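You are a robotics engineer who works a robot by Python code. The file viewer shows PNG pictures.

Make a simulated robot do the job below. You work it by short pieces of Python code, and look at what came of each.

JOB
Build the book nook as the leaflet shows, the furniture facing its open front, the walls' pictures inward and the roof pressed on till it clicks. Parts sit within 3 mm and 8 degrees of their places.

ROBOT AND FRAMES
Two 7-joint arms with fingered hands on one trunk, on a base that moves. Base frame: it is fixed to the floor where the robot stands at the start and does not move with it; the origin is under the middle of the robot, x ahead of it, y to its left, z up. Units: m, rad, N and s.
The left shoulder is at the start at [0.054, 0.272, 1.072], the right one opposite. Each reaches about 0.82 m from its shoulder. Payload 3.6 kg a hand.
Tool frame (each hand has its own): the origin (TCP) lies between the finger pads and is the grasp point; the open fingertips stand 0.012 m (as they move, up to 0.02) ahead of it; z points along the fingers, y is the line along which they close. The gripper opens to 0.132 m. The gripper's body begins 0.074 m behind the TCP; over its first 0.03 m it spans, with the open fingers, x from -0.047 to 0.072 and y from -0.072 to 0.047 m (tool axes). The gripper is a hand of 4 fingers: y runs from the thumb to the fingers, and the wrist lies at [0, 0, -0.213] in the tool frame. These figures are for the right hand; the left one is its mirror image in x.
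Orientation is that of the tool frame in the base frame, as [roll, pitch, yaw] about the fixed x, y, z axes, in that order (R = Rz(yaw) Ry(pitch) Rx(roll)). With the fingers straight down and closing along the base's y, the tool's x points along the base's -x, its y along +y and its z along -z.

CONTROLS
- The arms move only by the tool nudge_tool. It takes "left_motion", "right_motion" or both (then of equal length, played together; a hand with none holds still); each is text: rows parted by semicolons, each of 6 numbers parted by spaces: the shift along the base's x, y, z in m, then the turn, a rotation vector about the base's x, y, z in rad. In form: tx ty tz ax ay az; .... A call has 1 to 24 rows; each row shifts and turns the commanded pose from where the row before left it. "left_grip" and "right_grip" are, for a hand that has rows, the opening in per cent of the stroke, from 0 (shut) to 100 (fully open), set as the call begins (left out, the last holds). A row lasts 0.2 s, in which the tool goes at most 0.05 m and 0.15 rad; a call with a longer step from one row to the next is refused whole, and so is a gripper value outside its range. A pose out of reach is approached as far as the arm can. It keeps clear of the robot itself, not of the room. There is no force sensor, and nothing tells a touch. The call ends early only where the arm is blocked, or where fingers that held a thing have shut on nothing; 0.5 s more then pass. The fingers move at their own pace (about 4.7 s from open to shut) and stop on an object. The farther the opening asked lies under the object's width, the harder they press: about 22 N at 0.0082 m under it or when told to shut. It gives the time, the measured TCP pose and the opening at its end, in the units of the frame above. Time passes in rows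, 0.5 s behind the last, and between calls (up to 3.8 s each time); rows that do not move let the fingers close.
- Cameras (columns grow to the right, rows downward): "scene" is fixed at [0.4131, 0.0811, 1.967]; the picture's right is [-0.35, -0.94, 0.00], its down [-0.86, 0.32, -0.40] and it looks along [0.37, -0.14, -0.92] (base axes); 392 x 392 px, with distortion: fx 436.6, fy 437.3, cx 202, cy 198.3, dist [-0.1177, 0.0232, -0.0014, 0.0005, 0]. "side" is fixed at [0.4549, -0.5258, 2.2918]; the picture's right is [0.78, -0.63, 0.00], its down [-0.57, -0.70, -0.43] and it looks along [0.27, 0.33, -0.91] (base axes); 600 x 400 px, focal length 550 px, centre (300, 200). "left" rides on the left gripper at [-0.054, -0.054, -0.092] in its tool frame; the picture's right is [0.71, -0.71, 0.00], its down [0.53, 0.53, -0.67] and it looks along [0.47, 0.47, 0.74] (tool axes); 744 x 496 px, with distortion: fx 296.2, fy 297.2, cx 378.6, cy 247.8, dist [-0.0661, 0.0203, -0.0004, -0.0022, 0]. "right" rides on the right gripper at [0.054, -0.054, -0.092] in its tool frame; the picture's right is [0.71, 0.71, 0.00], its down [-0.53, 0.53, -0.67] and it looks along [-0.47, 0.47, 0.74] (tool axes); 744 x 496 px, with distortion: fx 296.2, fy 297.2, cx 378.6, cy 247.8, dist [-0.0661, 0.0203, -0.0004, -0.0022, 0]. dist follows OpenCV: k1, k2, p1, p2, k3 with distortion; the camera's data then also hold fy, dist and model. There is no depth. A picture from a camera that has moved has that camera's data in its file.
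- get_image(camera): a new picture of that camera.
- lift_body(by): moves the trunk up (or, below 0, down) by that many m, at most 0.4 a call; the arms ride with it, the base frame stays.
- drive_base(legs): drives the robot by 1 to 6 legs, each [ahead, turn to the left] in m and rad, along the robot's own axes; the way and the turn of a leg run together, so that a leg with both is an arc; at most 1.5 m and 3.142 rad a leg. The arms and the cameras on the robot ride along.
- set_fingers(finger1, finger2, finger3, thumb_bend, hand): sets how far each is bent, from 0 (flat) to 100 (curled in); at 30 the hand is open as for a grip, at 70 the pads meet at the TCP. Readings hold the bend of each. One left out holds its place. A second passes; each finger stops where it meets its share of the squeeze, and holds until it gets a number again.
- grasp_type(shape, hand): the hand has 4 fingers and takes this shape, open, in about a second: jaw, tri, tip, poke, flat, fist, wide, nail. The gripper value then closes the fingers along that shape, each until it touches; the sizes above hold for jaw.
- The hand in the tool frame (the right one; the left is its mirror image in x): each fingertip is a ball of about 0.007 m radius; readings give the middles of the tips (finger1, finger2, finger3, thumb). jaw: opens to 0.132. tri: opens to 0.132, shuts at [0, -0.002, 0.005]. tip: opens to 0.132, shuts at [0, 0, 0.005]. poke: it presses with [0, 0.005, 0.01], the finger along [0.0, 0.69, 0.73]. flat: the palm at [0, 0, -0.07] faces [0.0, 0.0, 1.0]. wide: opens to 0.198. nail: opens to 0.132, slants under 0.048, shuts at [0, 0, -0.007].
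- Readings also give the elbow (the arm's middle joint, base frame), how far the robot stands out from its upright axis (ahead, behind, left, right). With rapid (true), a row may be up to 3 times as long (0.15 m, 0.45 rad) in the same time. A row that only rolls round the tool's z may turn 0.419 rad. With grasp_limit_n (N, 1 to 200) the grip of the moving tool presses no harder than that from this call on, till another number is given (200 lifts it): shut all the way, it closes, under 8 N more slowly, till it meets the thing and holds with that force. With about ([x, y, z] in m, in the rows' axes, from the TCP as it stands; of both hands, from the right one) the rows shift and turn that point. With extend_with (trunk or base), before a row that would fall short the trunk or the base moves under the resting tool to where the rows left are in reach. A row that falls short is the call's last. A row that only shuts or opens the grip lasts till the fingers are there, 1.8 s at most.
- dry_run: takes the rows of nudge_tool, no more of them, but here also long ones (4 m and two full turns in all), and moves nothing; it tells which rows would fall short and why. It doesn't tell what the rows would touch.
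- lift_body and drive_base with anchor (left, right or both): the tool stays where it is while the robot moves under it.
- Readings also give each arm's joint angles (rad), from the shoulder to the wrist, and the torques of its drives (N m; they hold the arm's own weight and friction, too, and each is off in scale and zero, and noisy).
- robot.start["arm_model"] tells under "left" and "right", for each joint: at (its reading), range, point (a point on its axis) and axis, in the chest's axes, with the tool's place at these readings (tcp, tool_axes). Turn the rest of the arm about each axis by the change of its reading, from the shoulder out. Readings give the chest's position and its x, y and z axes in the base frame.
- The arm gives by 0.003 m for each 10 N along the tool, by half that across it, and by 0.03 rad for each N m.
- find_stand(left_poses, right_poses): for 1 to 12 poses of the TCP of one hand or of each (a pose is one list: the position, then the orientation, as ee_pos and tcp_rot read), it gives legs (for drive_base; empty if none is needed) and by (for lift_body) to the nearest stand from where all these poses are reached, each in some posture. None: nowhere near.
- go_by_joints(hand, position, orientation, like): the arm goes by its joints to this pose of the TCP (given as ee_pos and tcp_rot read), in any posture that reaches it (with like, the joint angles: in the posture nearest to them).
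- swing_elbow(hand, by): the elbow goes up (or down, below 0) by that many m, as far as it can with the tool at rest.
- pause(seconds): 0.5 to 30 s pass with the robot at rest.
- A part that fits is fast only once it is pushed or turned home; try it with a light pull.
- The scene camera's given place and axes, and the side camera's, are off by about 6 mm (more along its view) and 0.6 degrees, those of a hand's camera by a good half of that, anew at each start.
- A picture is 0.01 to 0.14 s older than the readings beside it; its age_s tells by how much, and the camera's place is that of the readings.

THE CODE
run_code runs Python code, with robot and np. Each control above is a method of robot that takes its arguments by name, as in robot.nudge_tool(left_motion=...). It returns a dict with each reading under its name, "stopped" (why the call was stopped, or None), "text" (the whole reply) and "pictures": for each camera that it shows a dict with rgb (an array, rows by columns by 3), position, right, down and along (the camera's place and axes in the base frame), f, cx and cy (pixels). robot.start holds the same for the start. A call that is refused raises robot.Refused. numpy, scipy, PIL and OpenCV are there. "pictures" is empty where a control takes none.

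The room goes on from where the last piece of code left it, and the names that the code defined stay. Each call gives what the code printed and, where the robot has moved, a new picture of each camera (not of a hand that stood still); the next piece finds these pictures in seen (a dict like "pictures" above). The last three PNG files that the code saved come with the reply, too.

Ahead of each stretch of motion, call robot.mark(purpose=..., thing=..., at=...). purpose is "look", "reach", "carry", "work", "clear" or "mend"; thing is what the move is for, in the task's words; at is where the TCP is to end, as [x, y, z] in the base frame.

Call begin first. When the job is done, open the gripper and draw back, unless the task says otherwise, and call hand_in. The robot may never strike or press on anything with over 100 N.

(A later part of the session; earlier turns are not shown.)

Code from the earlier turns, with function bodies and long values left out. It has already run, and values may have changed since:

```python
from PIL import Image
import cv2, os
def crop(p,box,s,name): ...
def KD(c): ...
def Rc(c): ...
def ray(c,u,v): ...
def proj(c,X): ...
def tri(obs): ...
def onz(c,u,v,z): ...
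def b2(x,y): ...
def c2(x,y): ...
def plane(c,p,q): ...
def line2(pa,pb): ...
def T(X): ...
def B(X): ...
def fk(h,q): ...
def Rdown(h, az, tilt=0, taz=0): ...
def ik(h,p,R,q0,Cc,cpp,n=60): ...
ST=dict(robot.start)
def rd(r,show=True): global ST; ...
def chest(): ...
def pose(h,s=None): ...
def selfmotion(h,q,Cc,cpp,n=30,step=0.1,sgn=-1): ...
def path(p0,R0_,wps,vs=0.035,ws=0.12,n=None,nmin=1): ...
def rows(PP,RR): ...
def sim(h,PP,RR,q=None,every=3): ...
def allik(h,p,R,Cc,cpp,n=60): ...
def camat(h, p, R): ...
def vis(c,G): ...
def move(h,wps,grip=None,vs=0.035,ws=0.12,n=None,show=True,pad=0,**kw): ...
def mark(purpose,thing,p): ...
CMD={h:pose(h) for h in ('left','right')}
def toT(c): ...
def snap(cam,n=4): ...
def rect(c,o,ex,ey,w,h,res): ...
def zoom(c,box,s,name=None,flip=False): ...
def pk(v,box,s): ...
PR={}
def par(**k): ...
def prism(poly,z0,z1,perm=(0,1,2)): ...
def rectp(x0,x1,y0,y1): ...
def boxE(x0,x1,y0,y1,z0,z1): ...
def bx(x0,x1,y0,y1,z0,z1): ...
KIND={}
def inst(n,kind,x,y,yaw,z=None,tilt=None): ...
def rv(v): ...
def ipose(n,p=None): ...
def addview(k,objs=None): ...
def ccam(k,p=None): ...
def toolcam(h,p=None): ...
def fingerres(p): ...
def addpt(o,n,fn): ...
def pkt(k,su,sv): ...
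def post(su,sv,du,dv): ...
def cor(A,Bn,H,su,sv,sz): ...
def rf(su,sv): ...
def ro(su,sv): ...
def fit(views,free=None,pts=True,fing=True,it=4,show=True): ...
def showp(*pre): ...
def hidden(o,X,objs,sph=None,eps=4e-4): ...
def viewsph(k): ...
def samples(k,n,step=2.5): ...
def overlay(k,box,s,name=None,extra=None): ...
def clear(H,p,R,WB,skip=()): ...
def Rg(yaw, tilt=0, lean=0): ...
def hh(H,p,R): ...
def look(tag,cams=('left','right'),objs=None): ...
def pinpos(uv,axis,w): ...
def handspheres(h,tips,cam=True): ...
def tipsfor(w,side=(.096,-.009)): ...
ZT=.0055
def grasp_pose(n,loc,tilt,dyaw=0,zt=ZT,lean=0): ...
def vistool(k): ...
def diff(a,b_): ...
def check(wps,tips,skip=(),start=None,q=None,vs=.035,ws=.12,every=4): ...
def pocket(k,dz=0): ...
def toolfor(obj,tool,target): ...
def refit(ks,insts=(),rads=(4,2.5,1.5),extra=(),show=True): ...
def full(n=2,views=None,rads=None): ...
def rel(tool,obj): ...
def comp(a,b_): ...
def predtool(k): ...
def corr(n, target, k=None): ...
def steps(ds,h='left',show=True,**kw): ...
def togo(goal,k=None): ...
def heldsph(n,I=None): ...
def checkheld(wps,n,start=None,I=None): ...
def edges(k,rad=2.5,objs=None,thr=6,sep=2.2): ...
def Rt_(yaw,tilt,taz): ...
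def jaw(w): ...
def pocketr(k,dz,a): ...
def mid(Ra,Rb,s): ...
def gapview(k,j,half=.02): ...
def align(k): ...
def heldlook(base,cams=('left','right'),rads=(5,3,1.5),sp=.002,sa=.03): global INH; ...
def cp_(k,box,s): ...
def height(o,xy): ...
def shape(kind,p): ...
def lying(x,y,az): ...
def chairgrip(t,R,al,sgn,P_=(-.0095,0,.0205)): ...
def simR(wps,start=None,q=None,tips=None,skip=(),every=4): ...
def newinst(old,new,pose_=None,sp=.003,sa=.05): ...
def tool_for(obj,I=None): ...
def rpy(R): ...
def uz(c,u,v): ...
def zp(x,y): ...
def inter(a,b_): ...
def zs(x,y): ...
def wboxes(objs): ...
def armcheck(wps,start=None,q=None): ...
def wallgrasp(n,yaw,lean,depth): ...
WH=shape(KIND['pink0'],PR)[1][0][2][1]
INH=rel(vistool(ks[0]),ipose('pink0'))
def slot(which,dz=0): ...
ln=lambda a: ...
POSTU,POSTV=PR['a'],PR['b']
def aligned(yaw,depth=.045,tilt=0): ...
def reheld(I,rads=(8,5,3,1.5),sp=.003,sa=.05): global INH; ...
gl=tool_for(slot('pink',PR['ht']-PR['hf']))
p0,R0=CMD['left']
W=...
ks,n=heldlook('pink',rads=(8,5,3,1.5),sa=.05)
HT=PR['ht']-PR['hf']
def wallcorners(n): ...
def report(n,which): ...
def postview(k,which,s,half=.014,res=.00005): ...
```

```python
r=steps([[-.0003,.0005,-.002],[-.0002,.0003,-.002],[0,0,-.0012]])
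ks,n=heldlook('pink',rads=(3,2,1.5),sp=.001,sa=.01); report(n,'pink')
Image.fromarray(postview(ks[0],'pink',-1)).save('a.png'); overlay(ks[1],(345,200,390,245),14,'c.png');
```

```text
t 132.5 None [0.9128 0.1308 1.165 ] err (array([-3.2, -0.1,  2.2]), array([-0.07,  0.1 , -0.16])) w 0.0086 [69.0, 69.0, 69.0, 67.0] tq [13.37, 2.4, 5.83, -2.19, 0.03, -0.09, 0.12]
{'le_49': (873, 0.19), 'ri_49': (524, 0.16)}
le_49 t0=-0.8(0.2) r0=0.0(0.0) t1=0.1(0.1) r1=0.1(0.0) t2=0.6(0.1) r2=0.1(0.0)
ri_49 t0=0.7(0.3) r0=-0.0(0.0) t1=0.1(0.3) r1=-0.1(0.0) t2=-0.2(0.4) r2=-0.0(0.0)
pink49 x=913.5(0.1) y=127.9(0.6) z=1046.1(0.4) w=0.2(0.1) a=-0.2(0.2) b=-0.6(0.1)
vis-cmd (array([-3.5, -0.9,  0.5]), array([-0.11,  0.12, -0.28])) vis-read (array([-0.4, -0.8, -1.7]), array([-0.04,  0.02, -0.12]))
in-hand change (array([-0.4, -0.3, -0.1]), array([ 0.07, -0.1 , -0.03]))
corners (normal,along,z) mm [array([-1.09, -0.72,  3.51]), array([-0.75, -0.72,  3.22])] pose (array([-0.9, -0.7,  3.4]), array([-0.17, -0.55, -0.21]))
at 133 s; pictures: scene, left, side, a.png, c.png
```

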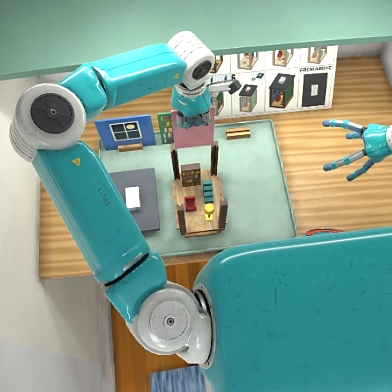

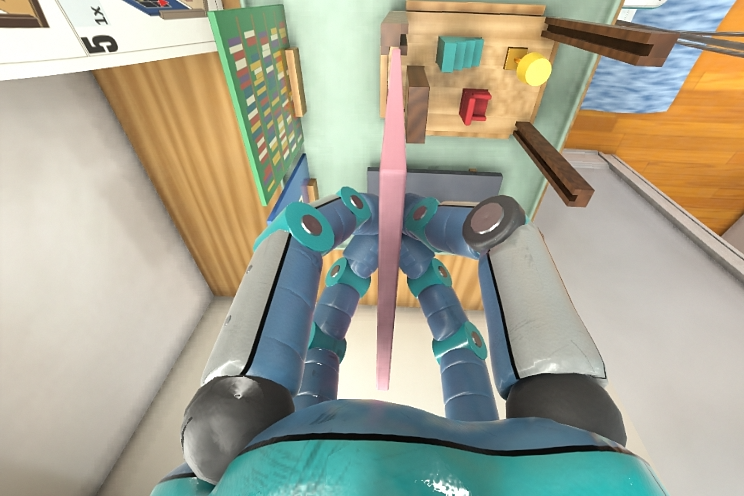

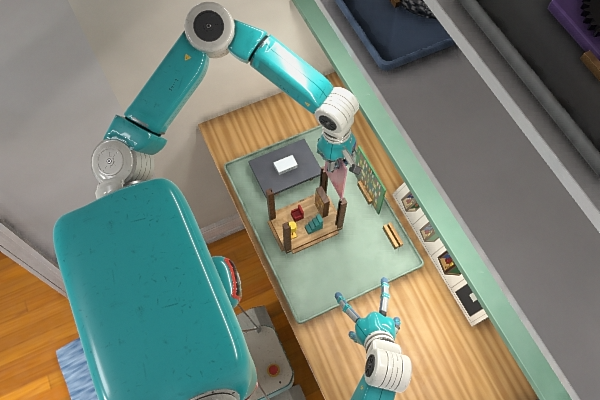

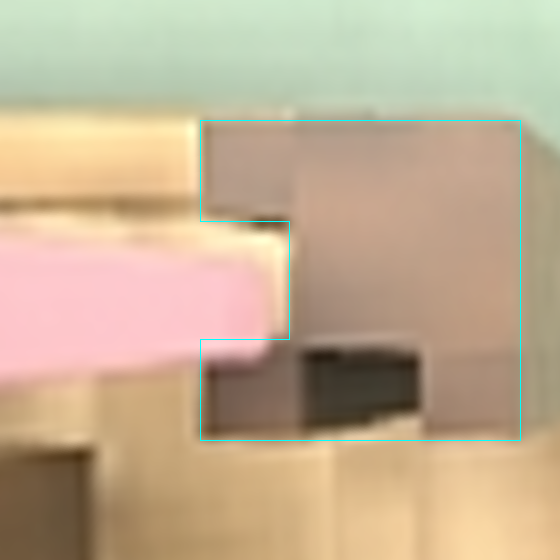

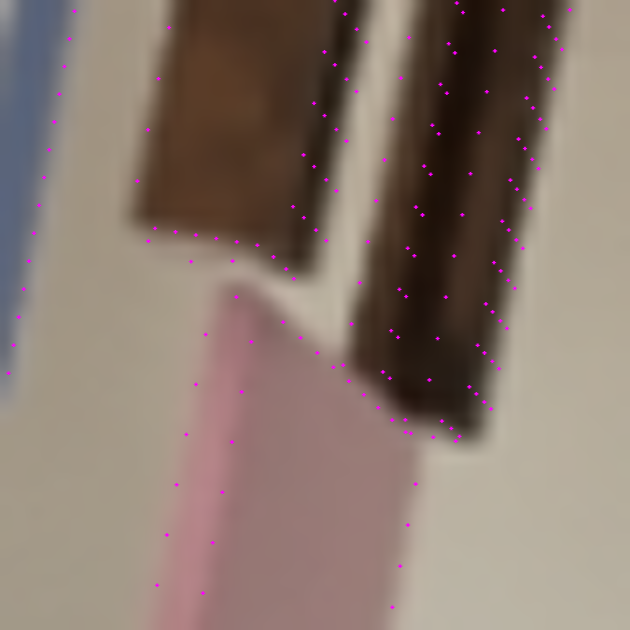

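```python
r=steps([[.0006,.0002,-.001],[.0005,.0001,-.001]])
ks,n=heldlook('pink',rads=(3,2,1.5),sp=.001,sa=.01); report(n,'pink')
Image.fromarray(postview(ks[0],'pink',-1)).save('a.png'); overlay(ks[1],(345,200,390,245),14,'c.png');
```

```text
t 133.1 None [0.9145 0.1311 1.1626] err (array([-2.5, -0. ,  1.8]), array([-0.07,  0.1 , -0.16])) w 0.0086 [69.0, 69.0, 69.0, 67.0] tq [13.79, 1.36, 5.52, -2.37, 0.04, -0.07, 0.05]
{'le_50': (878, 0.19), 'ri_50': (525, 0.17)}
le_50 t0=-1.6(0.2) r0=0.0(0.0) t1=0.3(0.1) r1=0.1(0.0) t2=-0.1(0.1) r2=-0.0(0.0)
ri_50 t0=0.6(0.3) r0=-0.0(0.0) t1=0.2(0.3) r1=-0.1(0.0) t2=-0.2(0.4) r2=-0.0(0.0)
pink50 x=915.3(0.1) y=128.6(0.6) z=1044.2(0.3) w=0.2(0.1) a=-0.1(0.2) b=-0.5(0.1)
vis-cmd (array([-2.8, -0.8,  0.6]), array([-0.13,  0.15, -0.25])) vis-read (array([-0.3, -0.8, -1.2]), array([-0.05,  0.05, -0.09]))
in-hand change (array([0.3, 0.2, 0.1]), array([-0.06,  0.08,  0.01]))
corners (normal,along,z) mm [array([ 0.64, -0.05,  1.54]), array([ 0.93, -0.05,  1.39])] pose (array([ 0.8, -0. ,  1.5]), array([-0.09, -0.51, -0.18]))
at 133 s; pictures: scene, side, a.png, c.png
```

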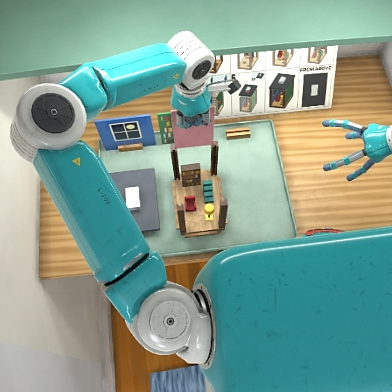

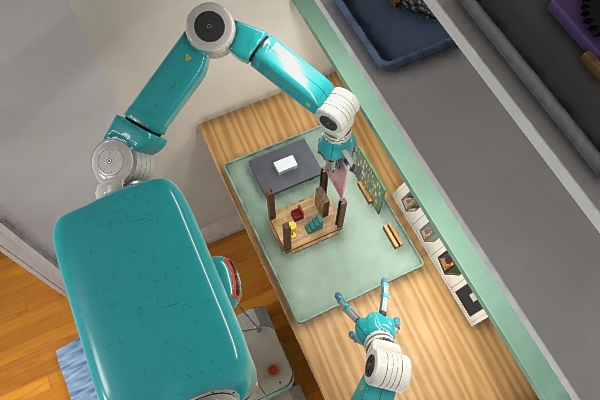

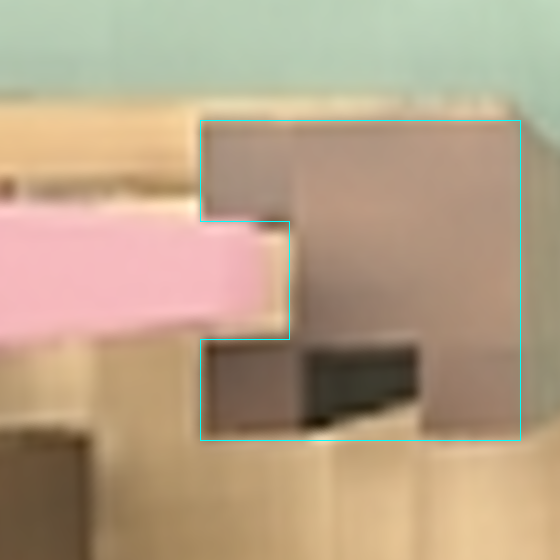

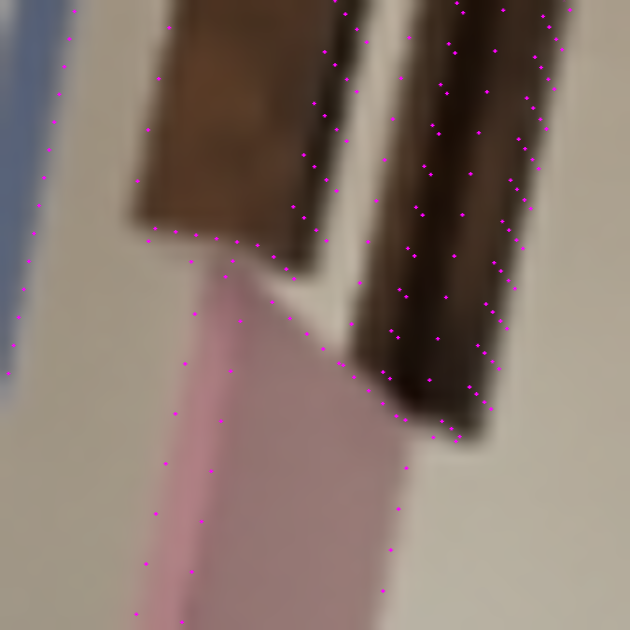

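```python
r=steps([[-.0001,0,-.001],[0,0,-.001],[0,0,-.001],[0,0,-.001],[0,0,-.0012]])
ks,n=heldlook('pink',rads=(3,2,1.5),sp=.001,sa=.01); report(n,'pink')
Image.fromarray(postview(ks[0],'pink',-1)).save('a.png'); overlay(ks[1],(345,200,390,245),14,'c.png');
```

```text
t 134.4 None [0.9141 0.1312 1.1578] err (array([-2.8,  0.1,  2.2]), array([-0.07,  0.1 , -0.16])) w 0.0086 [69.0, 69.0, 69.0, 67.0] tq [13.32, 2.34, 5.53, -2.15, 0.02, -0.06, 0.11]
{'le_51': (887, 0.17), 'ri_51': (517, 0.16)}
le_51 t0=-0.7(0.1) r0=0.0(0.0) t1=-0.7(0.1) r1=0.0(0.0) t2=-0.4(0.1) r2=0.0(0.0)
ri_51 t0=0.7(0.3) r0=-0.0(0.0) t1=0.2(0.3) r1=-0.1(0.0) t2=-0.3(0.4) r2=-0.0(0.0)
pink51 x=914.6(0.1) y=128.9(0.6) z=1039.0(0.4) w=0.2(0.1) a=-0.2(0.2) b=-0.7(0.1)
vis-cmd (array([-3.8, -0.4,  0.3]), array([-0.1 ,  0.13, -0.29])) vis-read (array([-1. , -0.5, -1.9]), array([-0.03,  0.02, -0.13]))
in-hand change (array([-0.4,  0.1, -0.2]), array([-0.04, -0.17, -0.03]))
corners (normal,along,z) mm [array([-0.06,  0.25, -3.69]), array([ 0.26,  0.25, -3.94])] pose (array([ 0.1,  0.2, -3.8]), array([-0.15, -0.69, -0.19]))
at 134 s; pictures: scene, left, side, a.png, c.png
```

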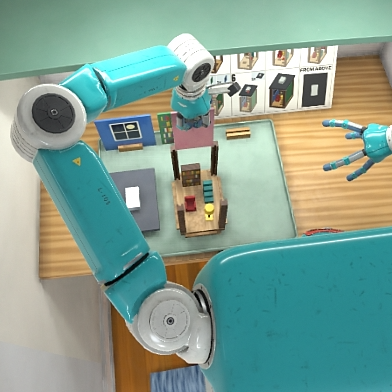

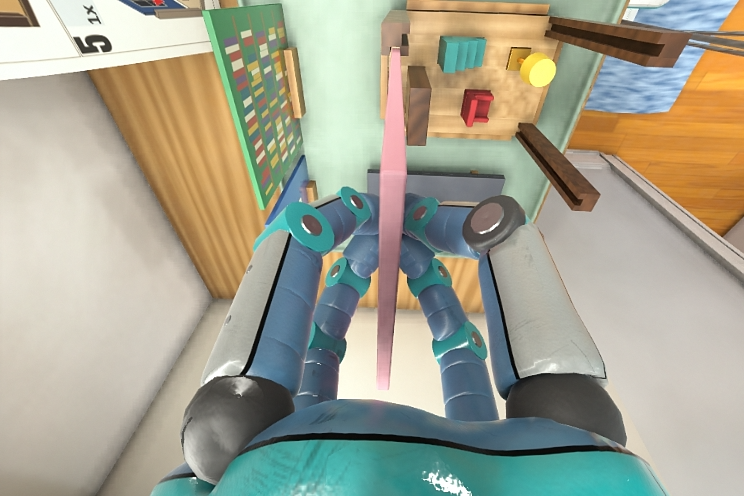

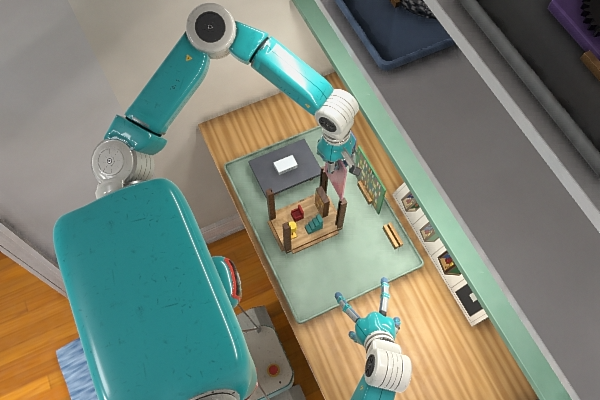

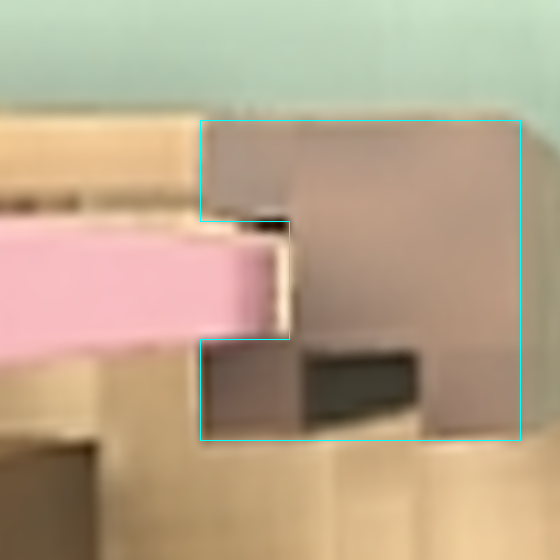

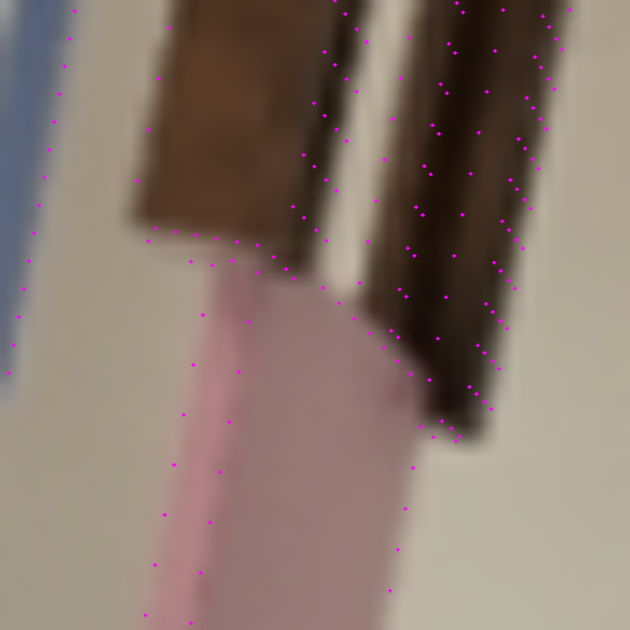

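```python
p0,R0=CMD['left']; Rn=rv(np.radians([.12,.5,.15]))@R0; off=vistool(ks[0])[0]-p0
W=[(p0+[.0013,-.0003,-.025],Rn),(p0+[.0013,-.0003,-.151],Rn)]
check([(a+off,b_) for a,b_ in W]+[(W[-1][0]+off-[0,0,.006],Rn)],jaw(.009),skip=(n,),start=(p0+off,R0)); armcheck(W)
r=move('left',W,vs=.013)
ks,n=heldlook('pink',rads=(4,2.5,1.5),sp=.001,sa=.02); print(diff(ipose(n),slot('pink')),ST['left_joint torques'])
overlay(ks[0],(200,0,600,400),3,'a.png'); overlay(ks[1],(340,80,520,260),5,'b.png');
```

```text
clear [(0.0096, 2, 1.0, 'caseF'), (0.012, 1, 1.0, 'nook'), (0.017, 5, 0.5, 'shelf'), (0.0623, 3, 1.0, 'stairs13'), (0.0788, 0, 1.0, 'green0')]
  elbow max [0.767 0.349 1.458] min [0.732 0.327 1.374] end [0.767 0.327 1.374] q [ 1.64  0.76 -1.95  1.63 -1.43  0.93 -1.22] qmax [ 1.9   0.92 -1.83  1.71 -1.21  1.18 -1.22] qmin [ 1.64  0.76 -1.95  1.63 -1.43  0.93 -1.31] ikerr 0.0001
  arm [(0.0443, 7, 0.64, 'shelf'), (0.0999, 7, 0.0, 'grey'), (0.1423, 8, 0.0, 'lwall')]
t 137.4 stopped None
  left [0.9147 0.1311 1.0058] y [0.694 0.719 0.028] z [ 0.046 -0.006 -0.999] w 0.0085 [69.0, 69.0, 68.0, 67.0] el [0.765 0.332 1.381] q [1.655, 0.775, -1.941, 1.639, -1.415, 0.941, -1.237]
  right [ 0.8311 -0.2018  1.1002] y [-0.692  0.635  0.344] z [ 0.254  0.66  -0.707] w 0.1313 [29.0, 30.0, 30.0, 31.0] el [ 0.598 -0.453  1.054] q [0.356, 0.419, -0.119, 2.218, -2.046, 1.691, 1.709]
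  err mm [-3.6  0.2  1.2] deg [-0.21  0.17 -0.39]
{'le_52': (982, 0.17), 'ri_52': (393, 0.16)}
le_52 t0=-1.5(0.0) r0=-0.1(0.0) t1=-0.6(0.0) r1=0.0(0.0) t2=-1.2(0.0) r2=-0.1(0.0)
ri_52 t0=0.7(0.4) r0=-0.0(0.0) t1=0.2(0.3) r1=-0.0(0.1) t2=-0.4(0.4) r2=-0.0(0.0)
pink52 x=914.1(0.5) y=128.9(0.9) z=889.1(0.5) w=0.2(0.1) a=-0.1(0.3) b=0.1(0.2)
vis-cmd (array([-3.7, -0.1,  1.2]), array([-0.17,  0.2 , -0.41])) vis-read (array([-0.1, -0.3, -0.1]), array([ 0.04,  0.03, -0.03]))
in-hand change (array([ 0.4, -0.6, -0.4]), array([0.15, 0.16, 0.01]))
(array([-0.4,  0.3,  6.1]), array([-0.1 ,  0.1 , -0.17])) [14.97, 3.29, 5.34, -1.18, 0.09, 0.05, 0.1]
at 137 s; pictures: scene, left, side, a.png, b.png
```

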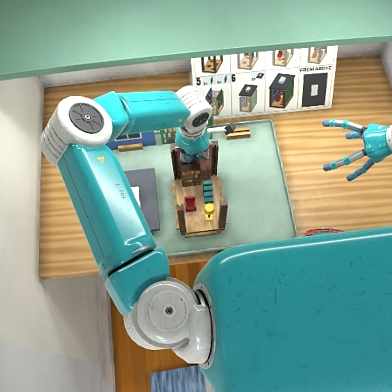

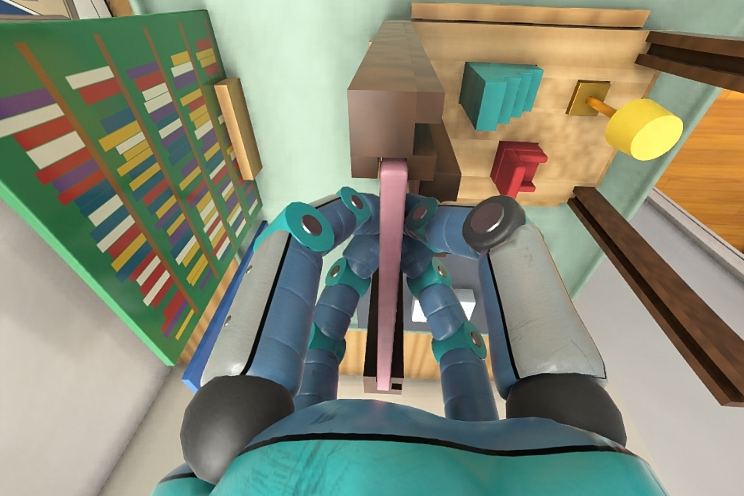

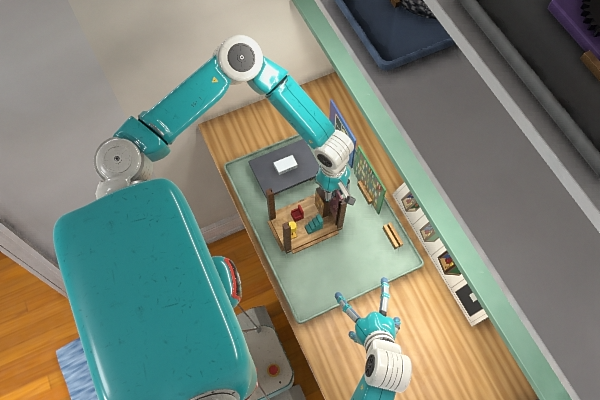

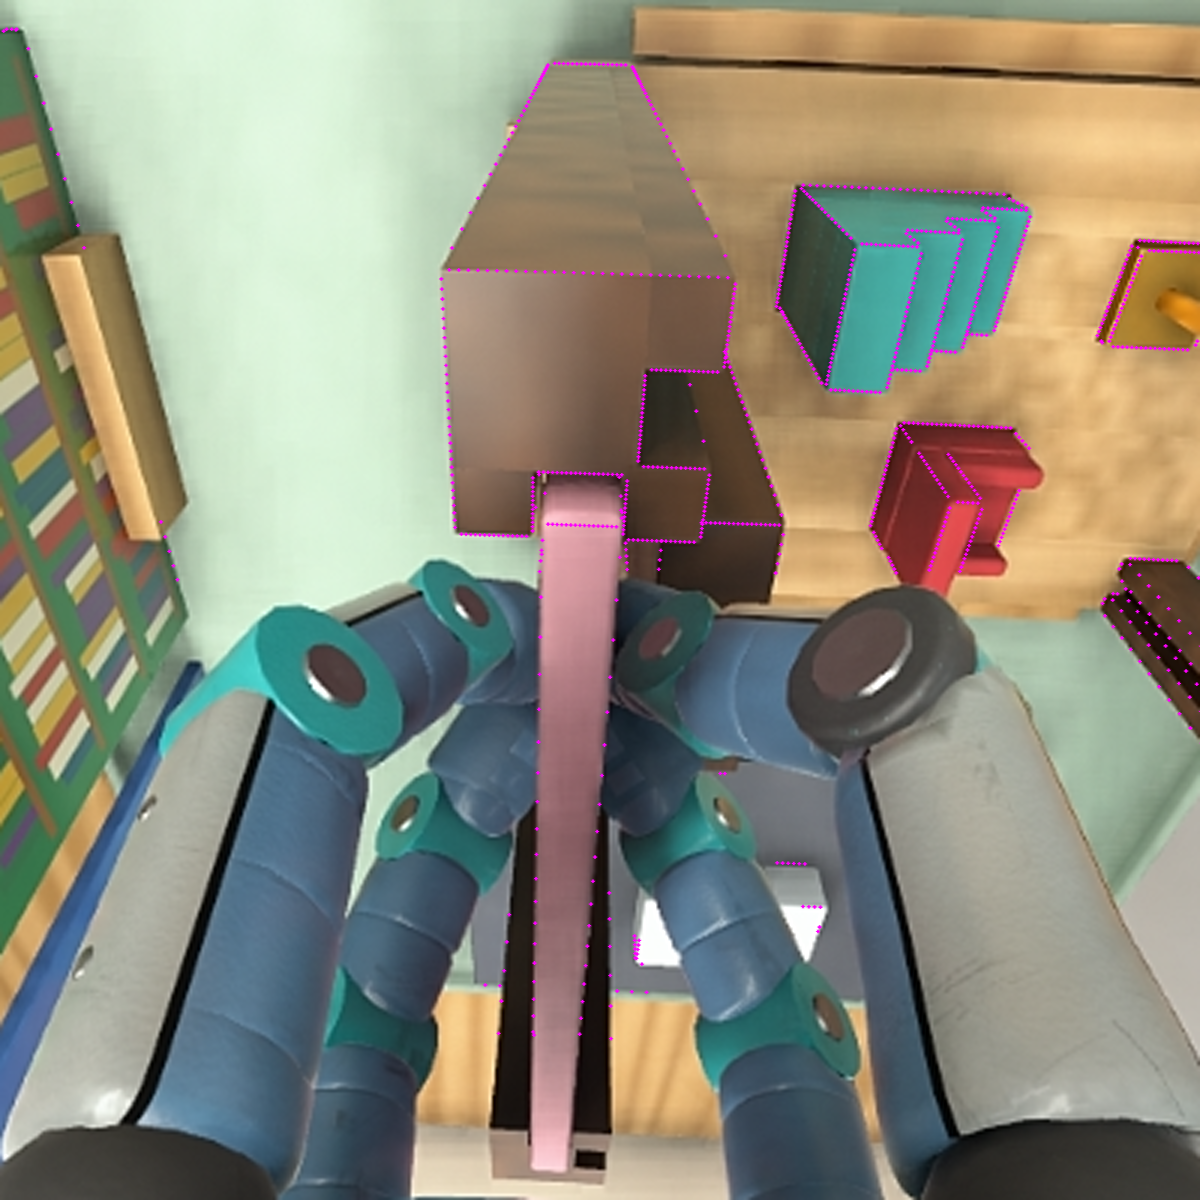

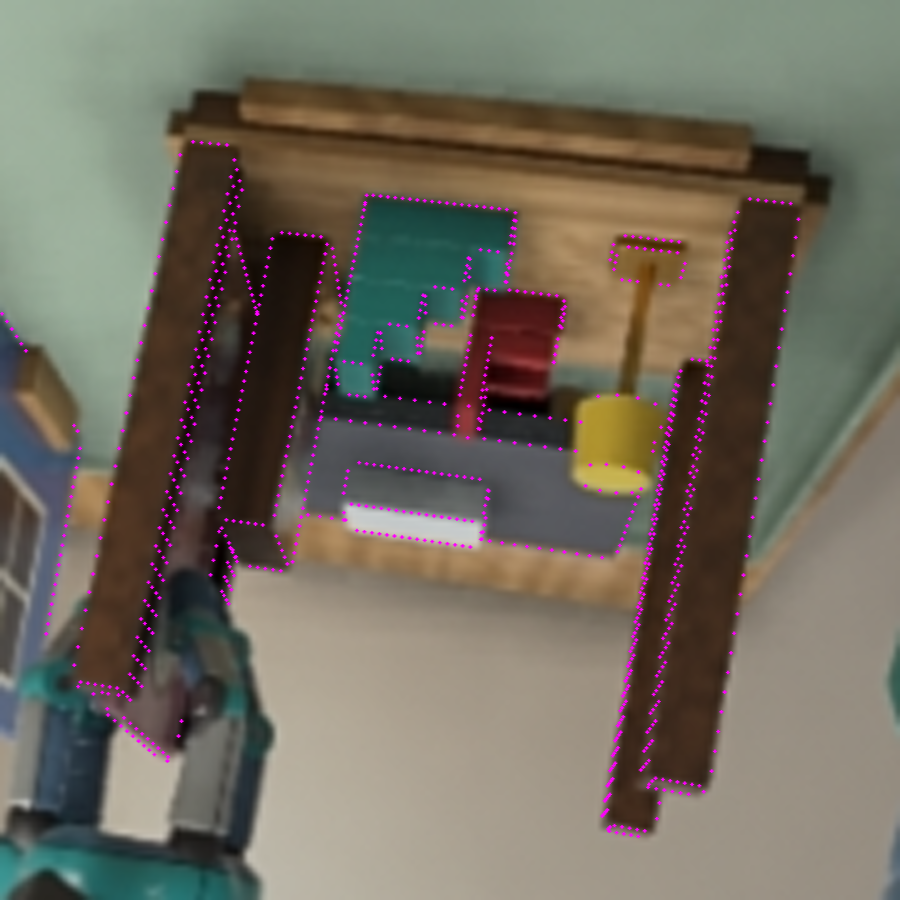

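```python
r=steps([[.0002,0,-.003],[0,0,-.0025],[0,0,-.0015]])
ks,n=heldlook('pink',rads=(4,2.5,1.5),sp=.001,sa=.02); print(diff(ipose(n),slot('pink')),ST['left_joint torques'])
overlay(ks[0],(280,60,500,420),3,'a.png')
newinst(n,'pinkF',slot('pink'),.0005,.01)
gp,gR=wallgrasp('green0',45,15,.045); a1=wallgrasp('green0',45,31,-.019); a2=wallgrasp('green0',45,25,.015)
p0,R0=CMD['left']
W1=[(p0+[0,0,.03],ln(3)@R0),(p0+[0,0,.066],ln(9)@R0),((.94,.132,1.078),Rt_(-8,22,180)),((.985,.137,1.068),Rt_(28,29,180)),a1]
q=check(W1,jaw(.03)); armcheck(W1)
q=check([a2,(gp,gR)],jaw(.04),start=a1,q=q); armcheck([a2,(gp,gR)],start=a1,q=q)
```

```text
t 138.5 None [0.9158 0.1302 1.0033] err (array([-2.6, -0.7,  5.7]), array([-0.08, -0.03, -0.32])) w 0.0086 [69.0, 69.0, 69.0, 67.0] tq [12.91, 2.23, 4.24, -1.05, 0.11, -0.07, 0.06]
{'le_53': (992, 0.19), 'ri_53': (387, 0.16)}
le_53 t0=-0.7(0.0) r0=0.0(0.0) t1=-1.2(0.0) r1=0.1(0.0) t2=0.4(0.0) r2=-0.0(0.0)
ri_53 t0=0.7(0.4) r0=-0.0(0.0) t1=0.2(0.3) r1=-0.0(0.1) t2=-0.3(0.4) r2=-0.0(0.0)
pink53 x=914.3(0.6) y=128.0(0.9) z=884.8(0.5) w=0.4(0.1) a=-0.3(0.3) b=0.3(0.2)
vis-cmd (array([-3.5, -1.1,  3.3]), array([-0.19,  0.09, -0.36])) vis-read (array([-0.8, -0.4, -2.4]), array([-0.11,  0.11, -0.04]))
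in-hand change (array([ 0.4, -0.2, -0.6]), array([ 0.3 ,  0.09, -0.09]))
(array([-0.2, -0.6,  1.8]), array([-0.28,  0.26, -0.04])) [12.91, 2.23, 4.24, -1.05, 0.11, -0.07, 0.06]
  clear [(0.001, 3, 0.09, 'pinkF'), (0.0072, 2, 0.0, 'caseF'), (0.0089, 2, 1.0, 'green0'), (0.0131, 2, 0.0, 'nook'), (0.0173, 5, 1.0, 'shelf')]
  elbow max [0.767 0.353 1.432] min [0.743 0.326 1.369] end [0.762 0.339 1.369] q [ 1.6   0.8  -1.84  1.58 -2.01  0.85  0.61] qmax [ 1.81  0.89 -1.84  1.88 -1.43  0.93  0.61] qmin [ 1.6   0.75 -1.97  1.58 -2.01  0.85 -1.24] ikerr 0.0002
  arm [(0.0401, 7, 1.0, 'shelf'), (0.1092, 8, 0.26, 'grey'), (0.1373, 8, 0.71, 'lwall')]
  clear [(0.0067, 3, 0.5, 'green0'), (0.0173, 5, 0.0, 'shelf'), (0.047, 4, 0.5, 'pinkF'), (0.0471, 4, 0.5, 'nook'), (0.0507, 0, 0.83, 'blue0')]
  elbow max [0.777 0.339 1.369] min [0.762 0.303 1.32 ] end [0.777 0.303 1.32 ] q [ 1.48  0.64 -1.79  1.2  -1.58  0.91  0.15] qmax [ 1.6   0.8  -1.79  1.58 -1.58  0.91  0.61] qmin [ 1.48  0.64 -1.84  1.2  -2.01  0.84  0.15] ikerr 0.0001
  arm [(0.0304, 7, 1.0, 'shelf'), (0.1372, 8, 0.0, 'grey'), (0.1564, 8, 0.0, 'lwall')]
at 138 s; pictures: scene, left, side, a.png
```

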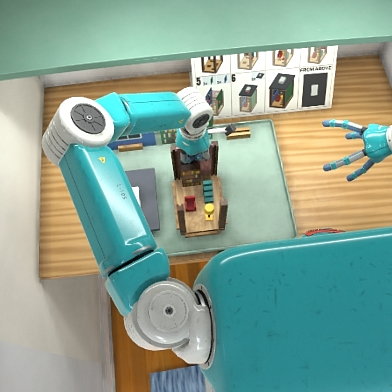

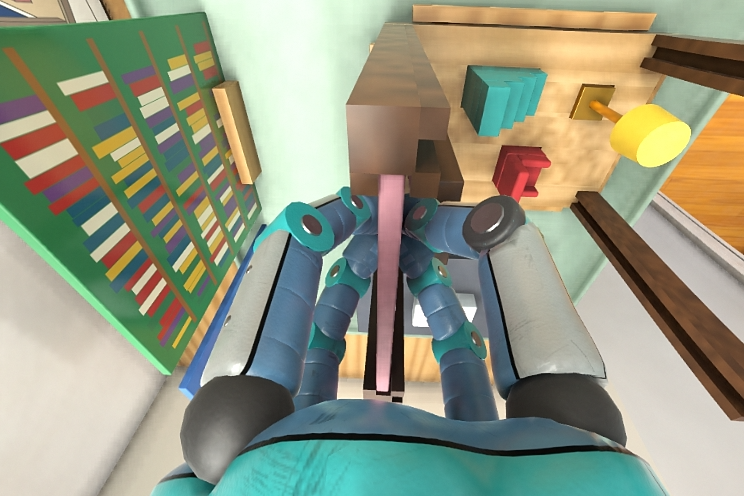

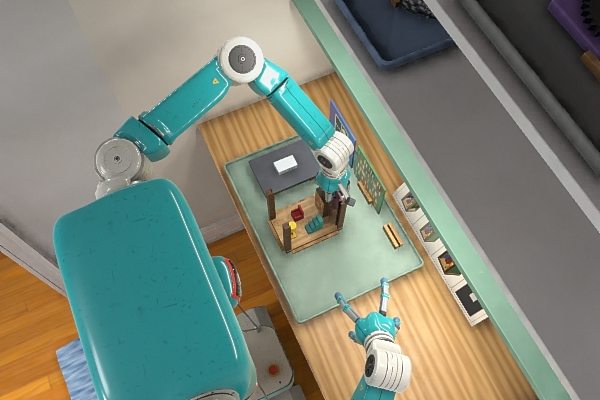

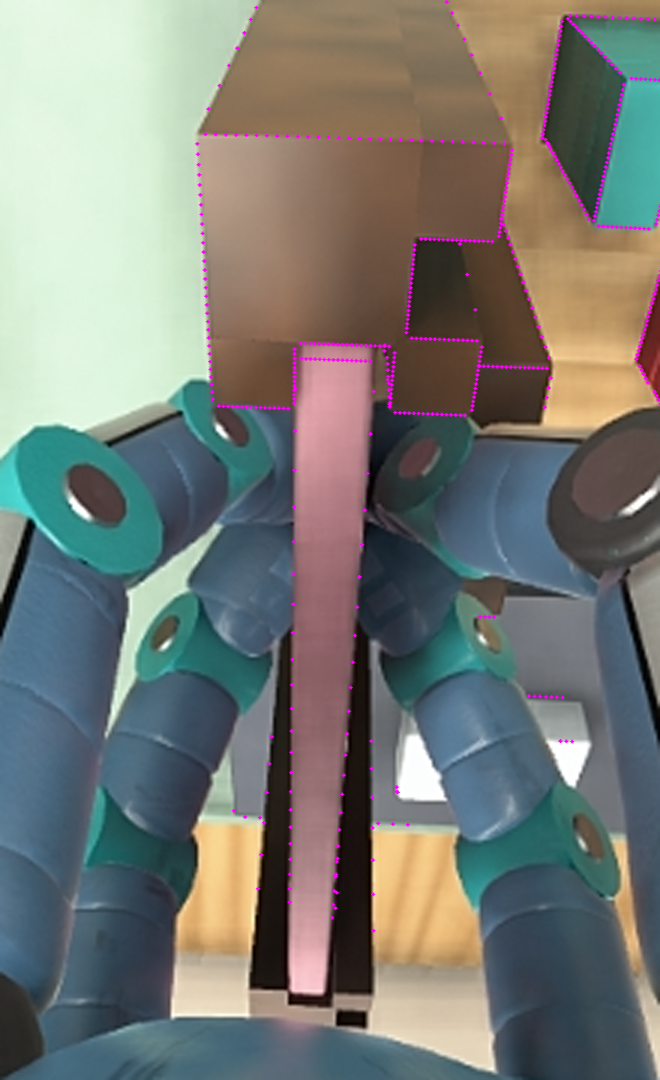

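```python
off=np.array([-.0035,-.001,.001])
check([(a+off,b_) for a,b_ in W1],jaw(.04),start=(p0+off,R0))
mark('clear','pink back wall',W1[1][0])
r=steps([[0,0,.001],[0,0,.001],[0,0,0],[0,0,.005],[0,0,.015],[0,0,.022],[0,0,.02]],left_grip=30)
mark('reach','green side wall',gp)
p1=CMD['left'][0]
W=[(p1+[.004,0,.012],Rt_(-36,8,180))]+W1[2:-1]+[(a1[0]-off,a1[1])]
check(W,jaw(.04))
r=move('left',W,vs=.03,ws=.135)
ks=look('gw1'); align(ks[0]); refit(ks,['green0','blue0'],(5,3,1.5)); print(diff(vistool(ks[0]),a1))
overlay(ks[0],(0,0,744,496),2,'a.png'); overlay(ks[1],(240,80,520,300),4,'b.png');
```

```text
clear [(0.0079, 2, 0.0, 'caseF'), (0.0079, 3, 0.09, 'pinkF'), (0.0137, 2, 1.0, 'green0'), (0.0143, 1, 0.06, 'nook'), (0.0196, 5, 1.0, 'shelf')]
  elbow max [0.767 0.353 1.434] min [0.742 0.326 1.37 ] end [0.762 0.341 1.37 ] q [ 1.6   0.8  -1.84  1.6  -2.02  0.86  0.62] qmax [ 1.81  0.9  -1.84  1.9  -1.43  0.93  0.62] qmin [ 1.6   0.76 -1.97  1.6  -2.02  0.86 -1.22] ikerr 0.0002
t 140.3 None [0.915  0.131  1.0629] err (array([-3.5,  0.2,  1.3]), array([-0.13,  0.25,  0.07])) w 0.04 [58.0, 58.0, 58.0, 58.0] tq [14.08, 2.12, 5.74, -2.15, 0.17, 0.05, 0.08]
  clear [(0.0067, 2, 1.0, 'green0'), (0.0119, 3, 0.0, 'pinkF'), (0.013, 5, 0.0, 'shelf'), (0.0191, 2, 0.0, 'nook'), (0.0645, 1, 1.0, 'blue0')]
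  elbow max [0.764 0.348 1.438] min [0.744 0.334 1.374] end [0.764 0.334 1.374] q [ 1.62  0.79 -1.88  1.57 -1.99  0.82  0.61] qmax [ 1.84  0.88 -1.88  1.88 -1.34  1.02  0.61] qmin [ 1.62  0.79 -2.01  1.57 -1.99  0.82 -1.27] ikerr 0.0002
t 143.6 stopped None
  left [1.0295 0.1404 1.049 ] y [-0.609  0.703 -0.367] z [ 0.513 -0.003 -0.858] w 0.0402 [58.0, 58.0, 58.0, 58.0] el [0.762 0.334 1.38 ] q [1.639, 0.794, -1.892, 1.59, -1.988, 0.82, 0.625]
  right [ 0.8313 -0.2006  1.1015] y [-0.695  0.631  0.344] z [ 0.252  0.662 -0.706] w 0.1313 [29.0, 30.0, 30.0, 31.0] el [ 0.593 -0.455  1.055] q [0.354, 0.419, -0.119, 2.218, -2.047, 1.689, 1.707]
  err mm [-2.8  0.   1.4] deg [-0.31  0.14 -0.08]
{'le_gw1': (133, 0.23), 'ri_gw1': (405, 0.16)}
le_gw1 t0=-0.2(0.4) r0=-0.0(0.1) t1=0.1(0.6) r1=0.1(0.1) t2=0.5(0.5) r2=-0.1(0.1)
ri_gw1 t0=0.2(0.4) r0=-0.1(0.0) t1=-0.7(0.4) r1=-0.0(0.1) t2=-0.5(0.4) r2=0.0(0.1)
green0 x=1036.0(0.3) y=139.4(0.9) w=0.5(0.2) a=0.0(0.3) b=-1.8(0.1)
blue0 x=1034.8(0.3) y=303.1(1.2) w=0.3(0.1) a=0.1(0.5) b=-1.7(0.1)
vis-cmd (array([-4.2,  0.5,  0.8]), array([-0.26,  0.12, -0.11])) vis-read (array([-1.4,  0.5, -0.6]), array([ 0.05, -0.02, -0.03]))
(array([-0.7,  1.5, -0.2]), array([-0.26,  0.12, -0.11]))
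at 144 s; pictures: scene, left, side, a.png, b.png
```

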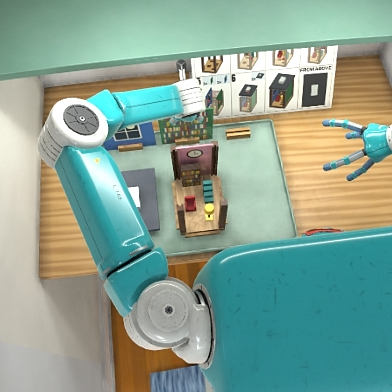

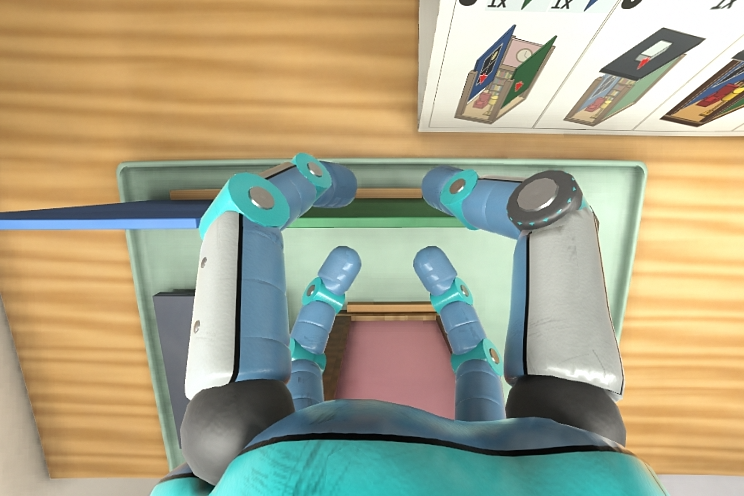

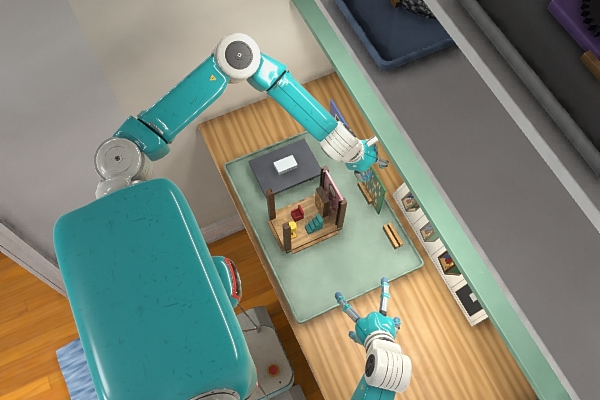

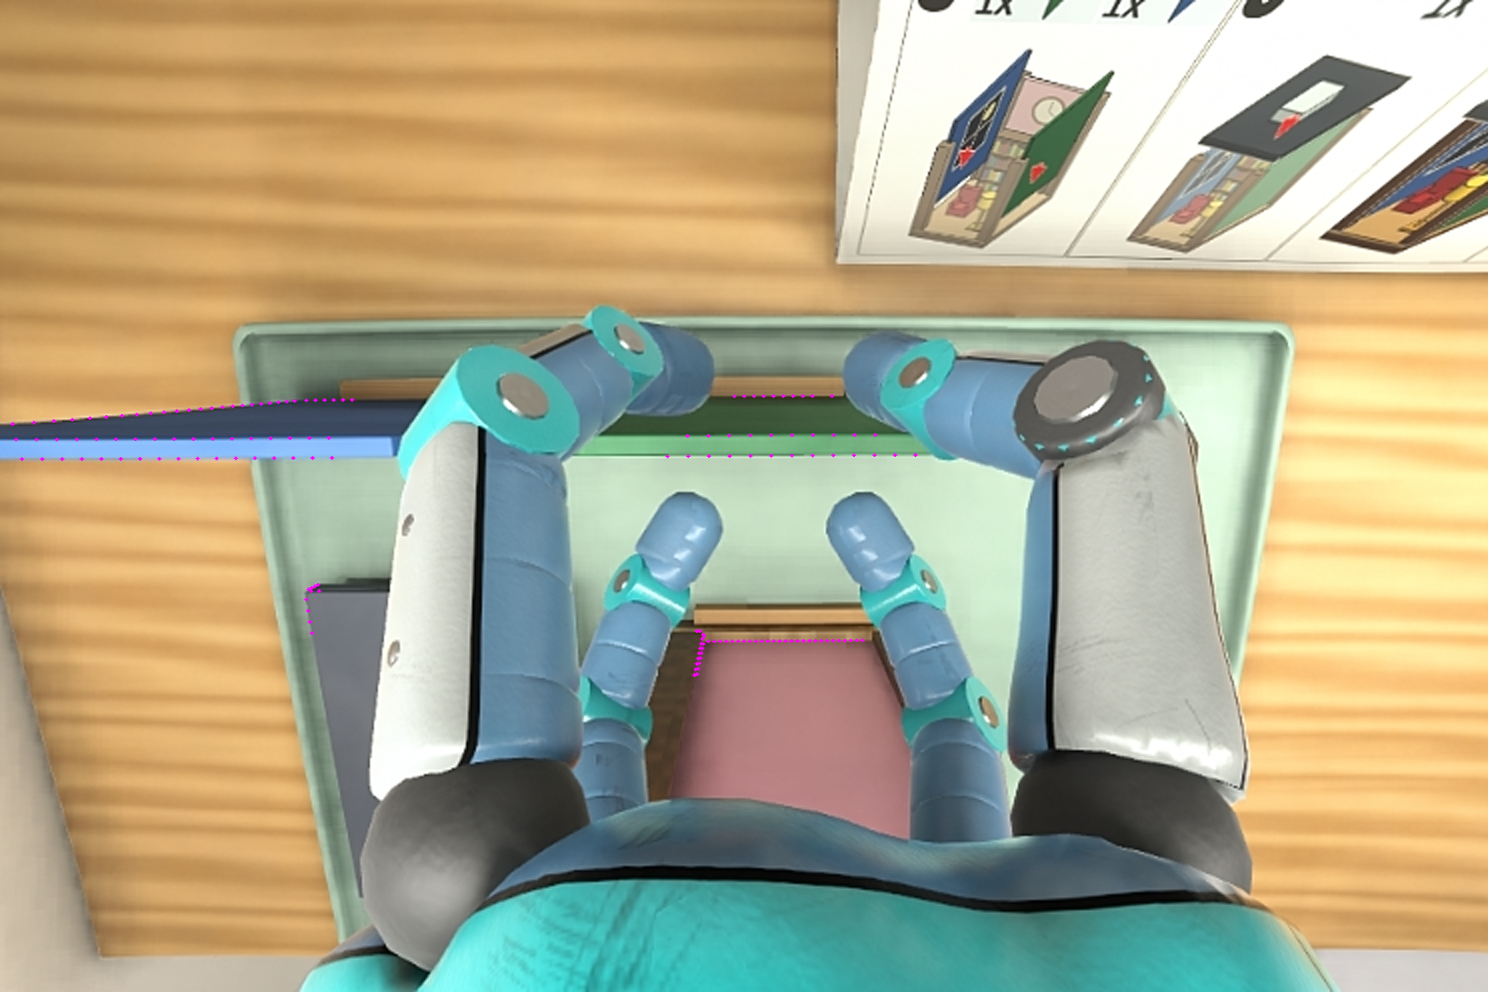

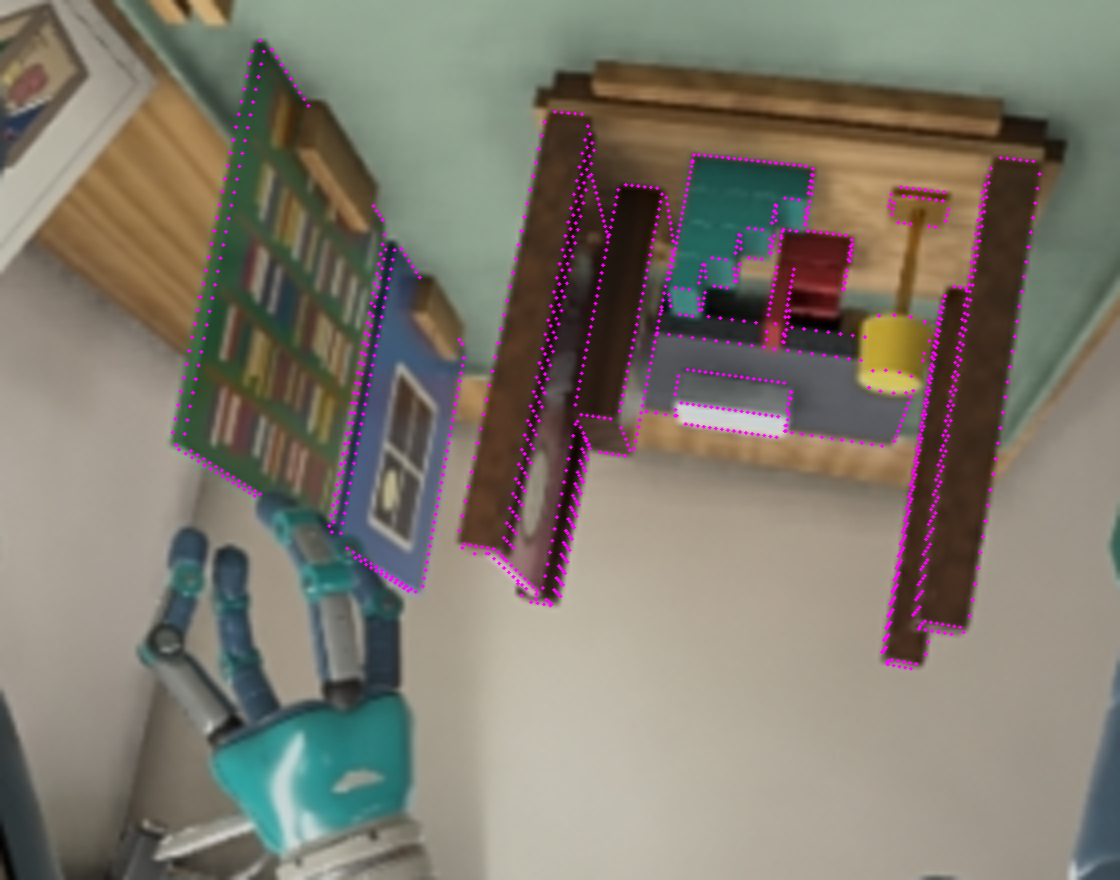

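```python
gp,gR=wallgrasp('green0',45,15,.045); a2=wallgrasp('green0',45,25,.015); a15=wallgrasp('green0',45,29.5,-.008)
W=[togo(a,ks[0]) for a in (a15,a2,(gp-[0,0,.001],gR))]
r=move('left',W,vs=.016,ws=.08)
ks=look('gw2'); align(ks[0]); refit(ks,['green0'],(5,3,1.5)); e=diff(vistool(ks[0]),(gp,gR)); print(e)
if abs(e[0][0])<2.5:
    r=steps([[0,0,0]],left_grip=0,grasp_limit_n=10)
    INH=rel(vistool(ks[0]),ipose('green0')); P0=ipose('green0')
    ks,n=heldlook('green'); print(INH[0], ST['left_width'], ST['left_fingertips'], diff(ipose(n),P0))
overlay(ks[0],(0,0,744,496),2,'a.png');
```

```text
t 145.1 stopped None
  left [1.0316 0.138  0.9859] y [-0.692  0.698 -0.181] z [ 0.258  0.005 -0.966] w 0.0402 [58.0, 58.0, 58.0, 58.0] el [0.776 0.299 1.326] q [1.504, 0.634, -1.822, 1.216, -1.567, 0.902, 0.168]
  right [ 0.8299 -0.2002  1.1017] y [-0.692  0.634  0.344] z [ 0.254  0.661 -0.706] w 0.1313 [29.0, 30.0, 30.0, 31.0] el [ 0.593 -0.455  1.055] q [0.354, 0.419, -0.12, 2.218, -2.047, 1.688, 1.705]
  err mm [-3.8 -0.9  2.4] deg [-0.18  0.15  0.17]
{'le_gw2': (148, 0.31), 'ri_gw2': (396, 0.19)}
le_gw2 t0=-1.0(0.1) r0=0.1(0.0) t1=-0.8(0.2) r1=-0.0(0.0) t2=0.0(0.1) r2=-0.1(0.0)
ri_gw2 t0=-0.1(0.4) r0=-0.0(0.0) t1=0.8(0.4) r1=-0.0(0.1) t2=-0.7(0.4) r2=0.1(0.0)
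green0 x=1035.6(0.2) y=138.4(0.2) w=0.5(0.1) a=-0.2(0.1) b=-1.6(0.1)
vis-cmd (array([-4.5, -2.2,  1.6]), array([-0.06,  0.14, -0.03])) vis-read (array([-0.7, -1.3, -0.8]), array([ 0.12, -0.01, -0.2 ]))
(array([-0.2, -2.7, -0.1]), array([0.23, 0.02, 0.01]))
t 147.0 None [1.0314 0.1382 0.9854] err (array([-3.9, -0.6,  1.9]), array([-0.11,  0.23,  0.19])) w 0.0066 [68.0, 68.0, 68.0, 68.0] tq [16.55, 2.96, 6.1, -2.58, -0.23, -0.33, 0.05]
{'le_54': (235, 0.22), 'ri_54': (407, 0.18)}
le_54 t0=-0.3(0.1) r0=0.1(0.0) t1=-0.8(0.2) r1=-0.1(0.0) t2=-0.9(0.1) r2=-0.1(0.0)
ri_54 t0=-0.0(0.4) r0=-0.0(0.0) t1=0.7(0.4) r1=0.0(0.1) t2=-0.7(0.4) r2=0.1(0.0)
green54 x=1036.3(0.1) y=138.1(0.2) z=867.6(0.2) w=0.3(0.1) a=0.0(0.1) b=-2.2(0.1)
vis-cmd (array([-4.7, -1.6,  0.9]), array([ 0.02,  0.15, -0.04])) vis-read (array([-0.8, -1. , -1.1]), array([ 0.13, -0.08, -0.23]))
in-hand change (array([-0.1, -1.6, -0.7]), array([ 0.36, -0.42,  0.24]))
[0.0173 0.0176 0.1142] 0.0066 [[-0.01, 0.0002, 0.0062], [0.0004, 0.0102, 0.0053], [0.0103, 0.0002, 0.0054], [-0.0004, -0.01, 0.0052]] (array([ 0.7, -0.3,  0.2]), array([ 0.19, -0.54, -0.23]))
at 147 s; pictures: scene, left, side, a.png
```

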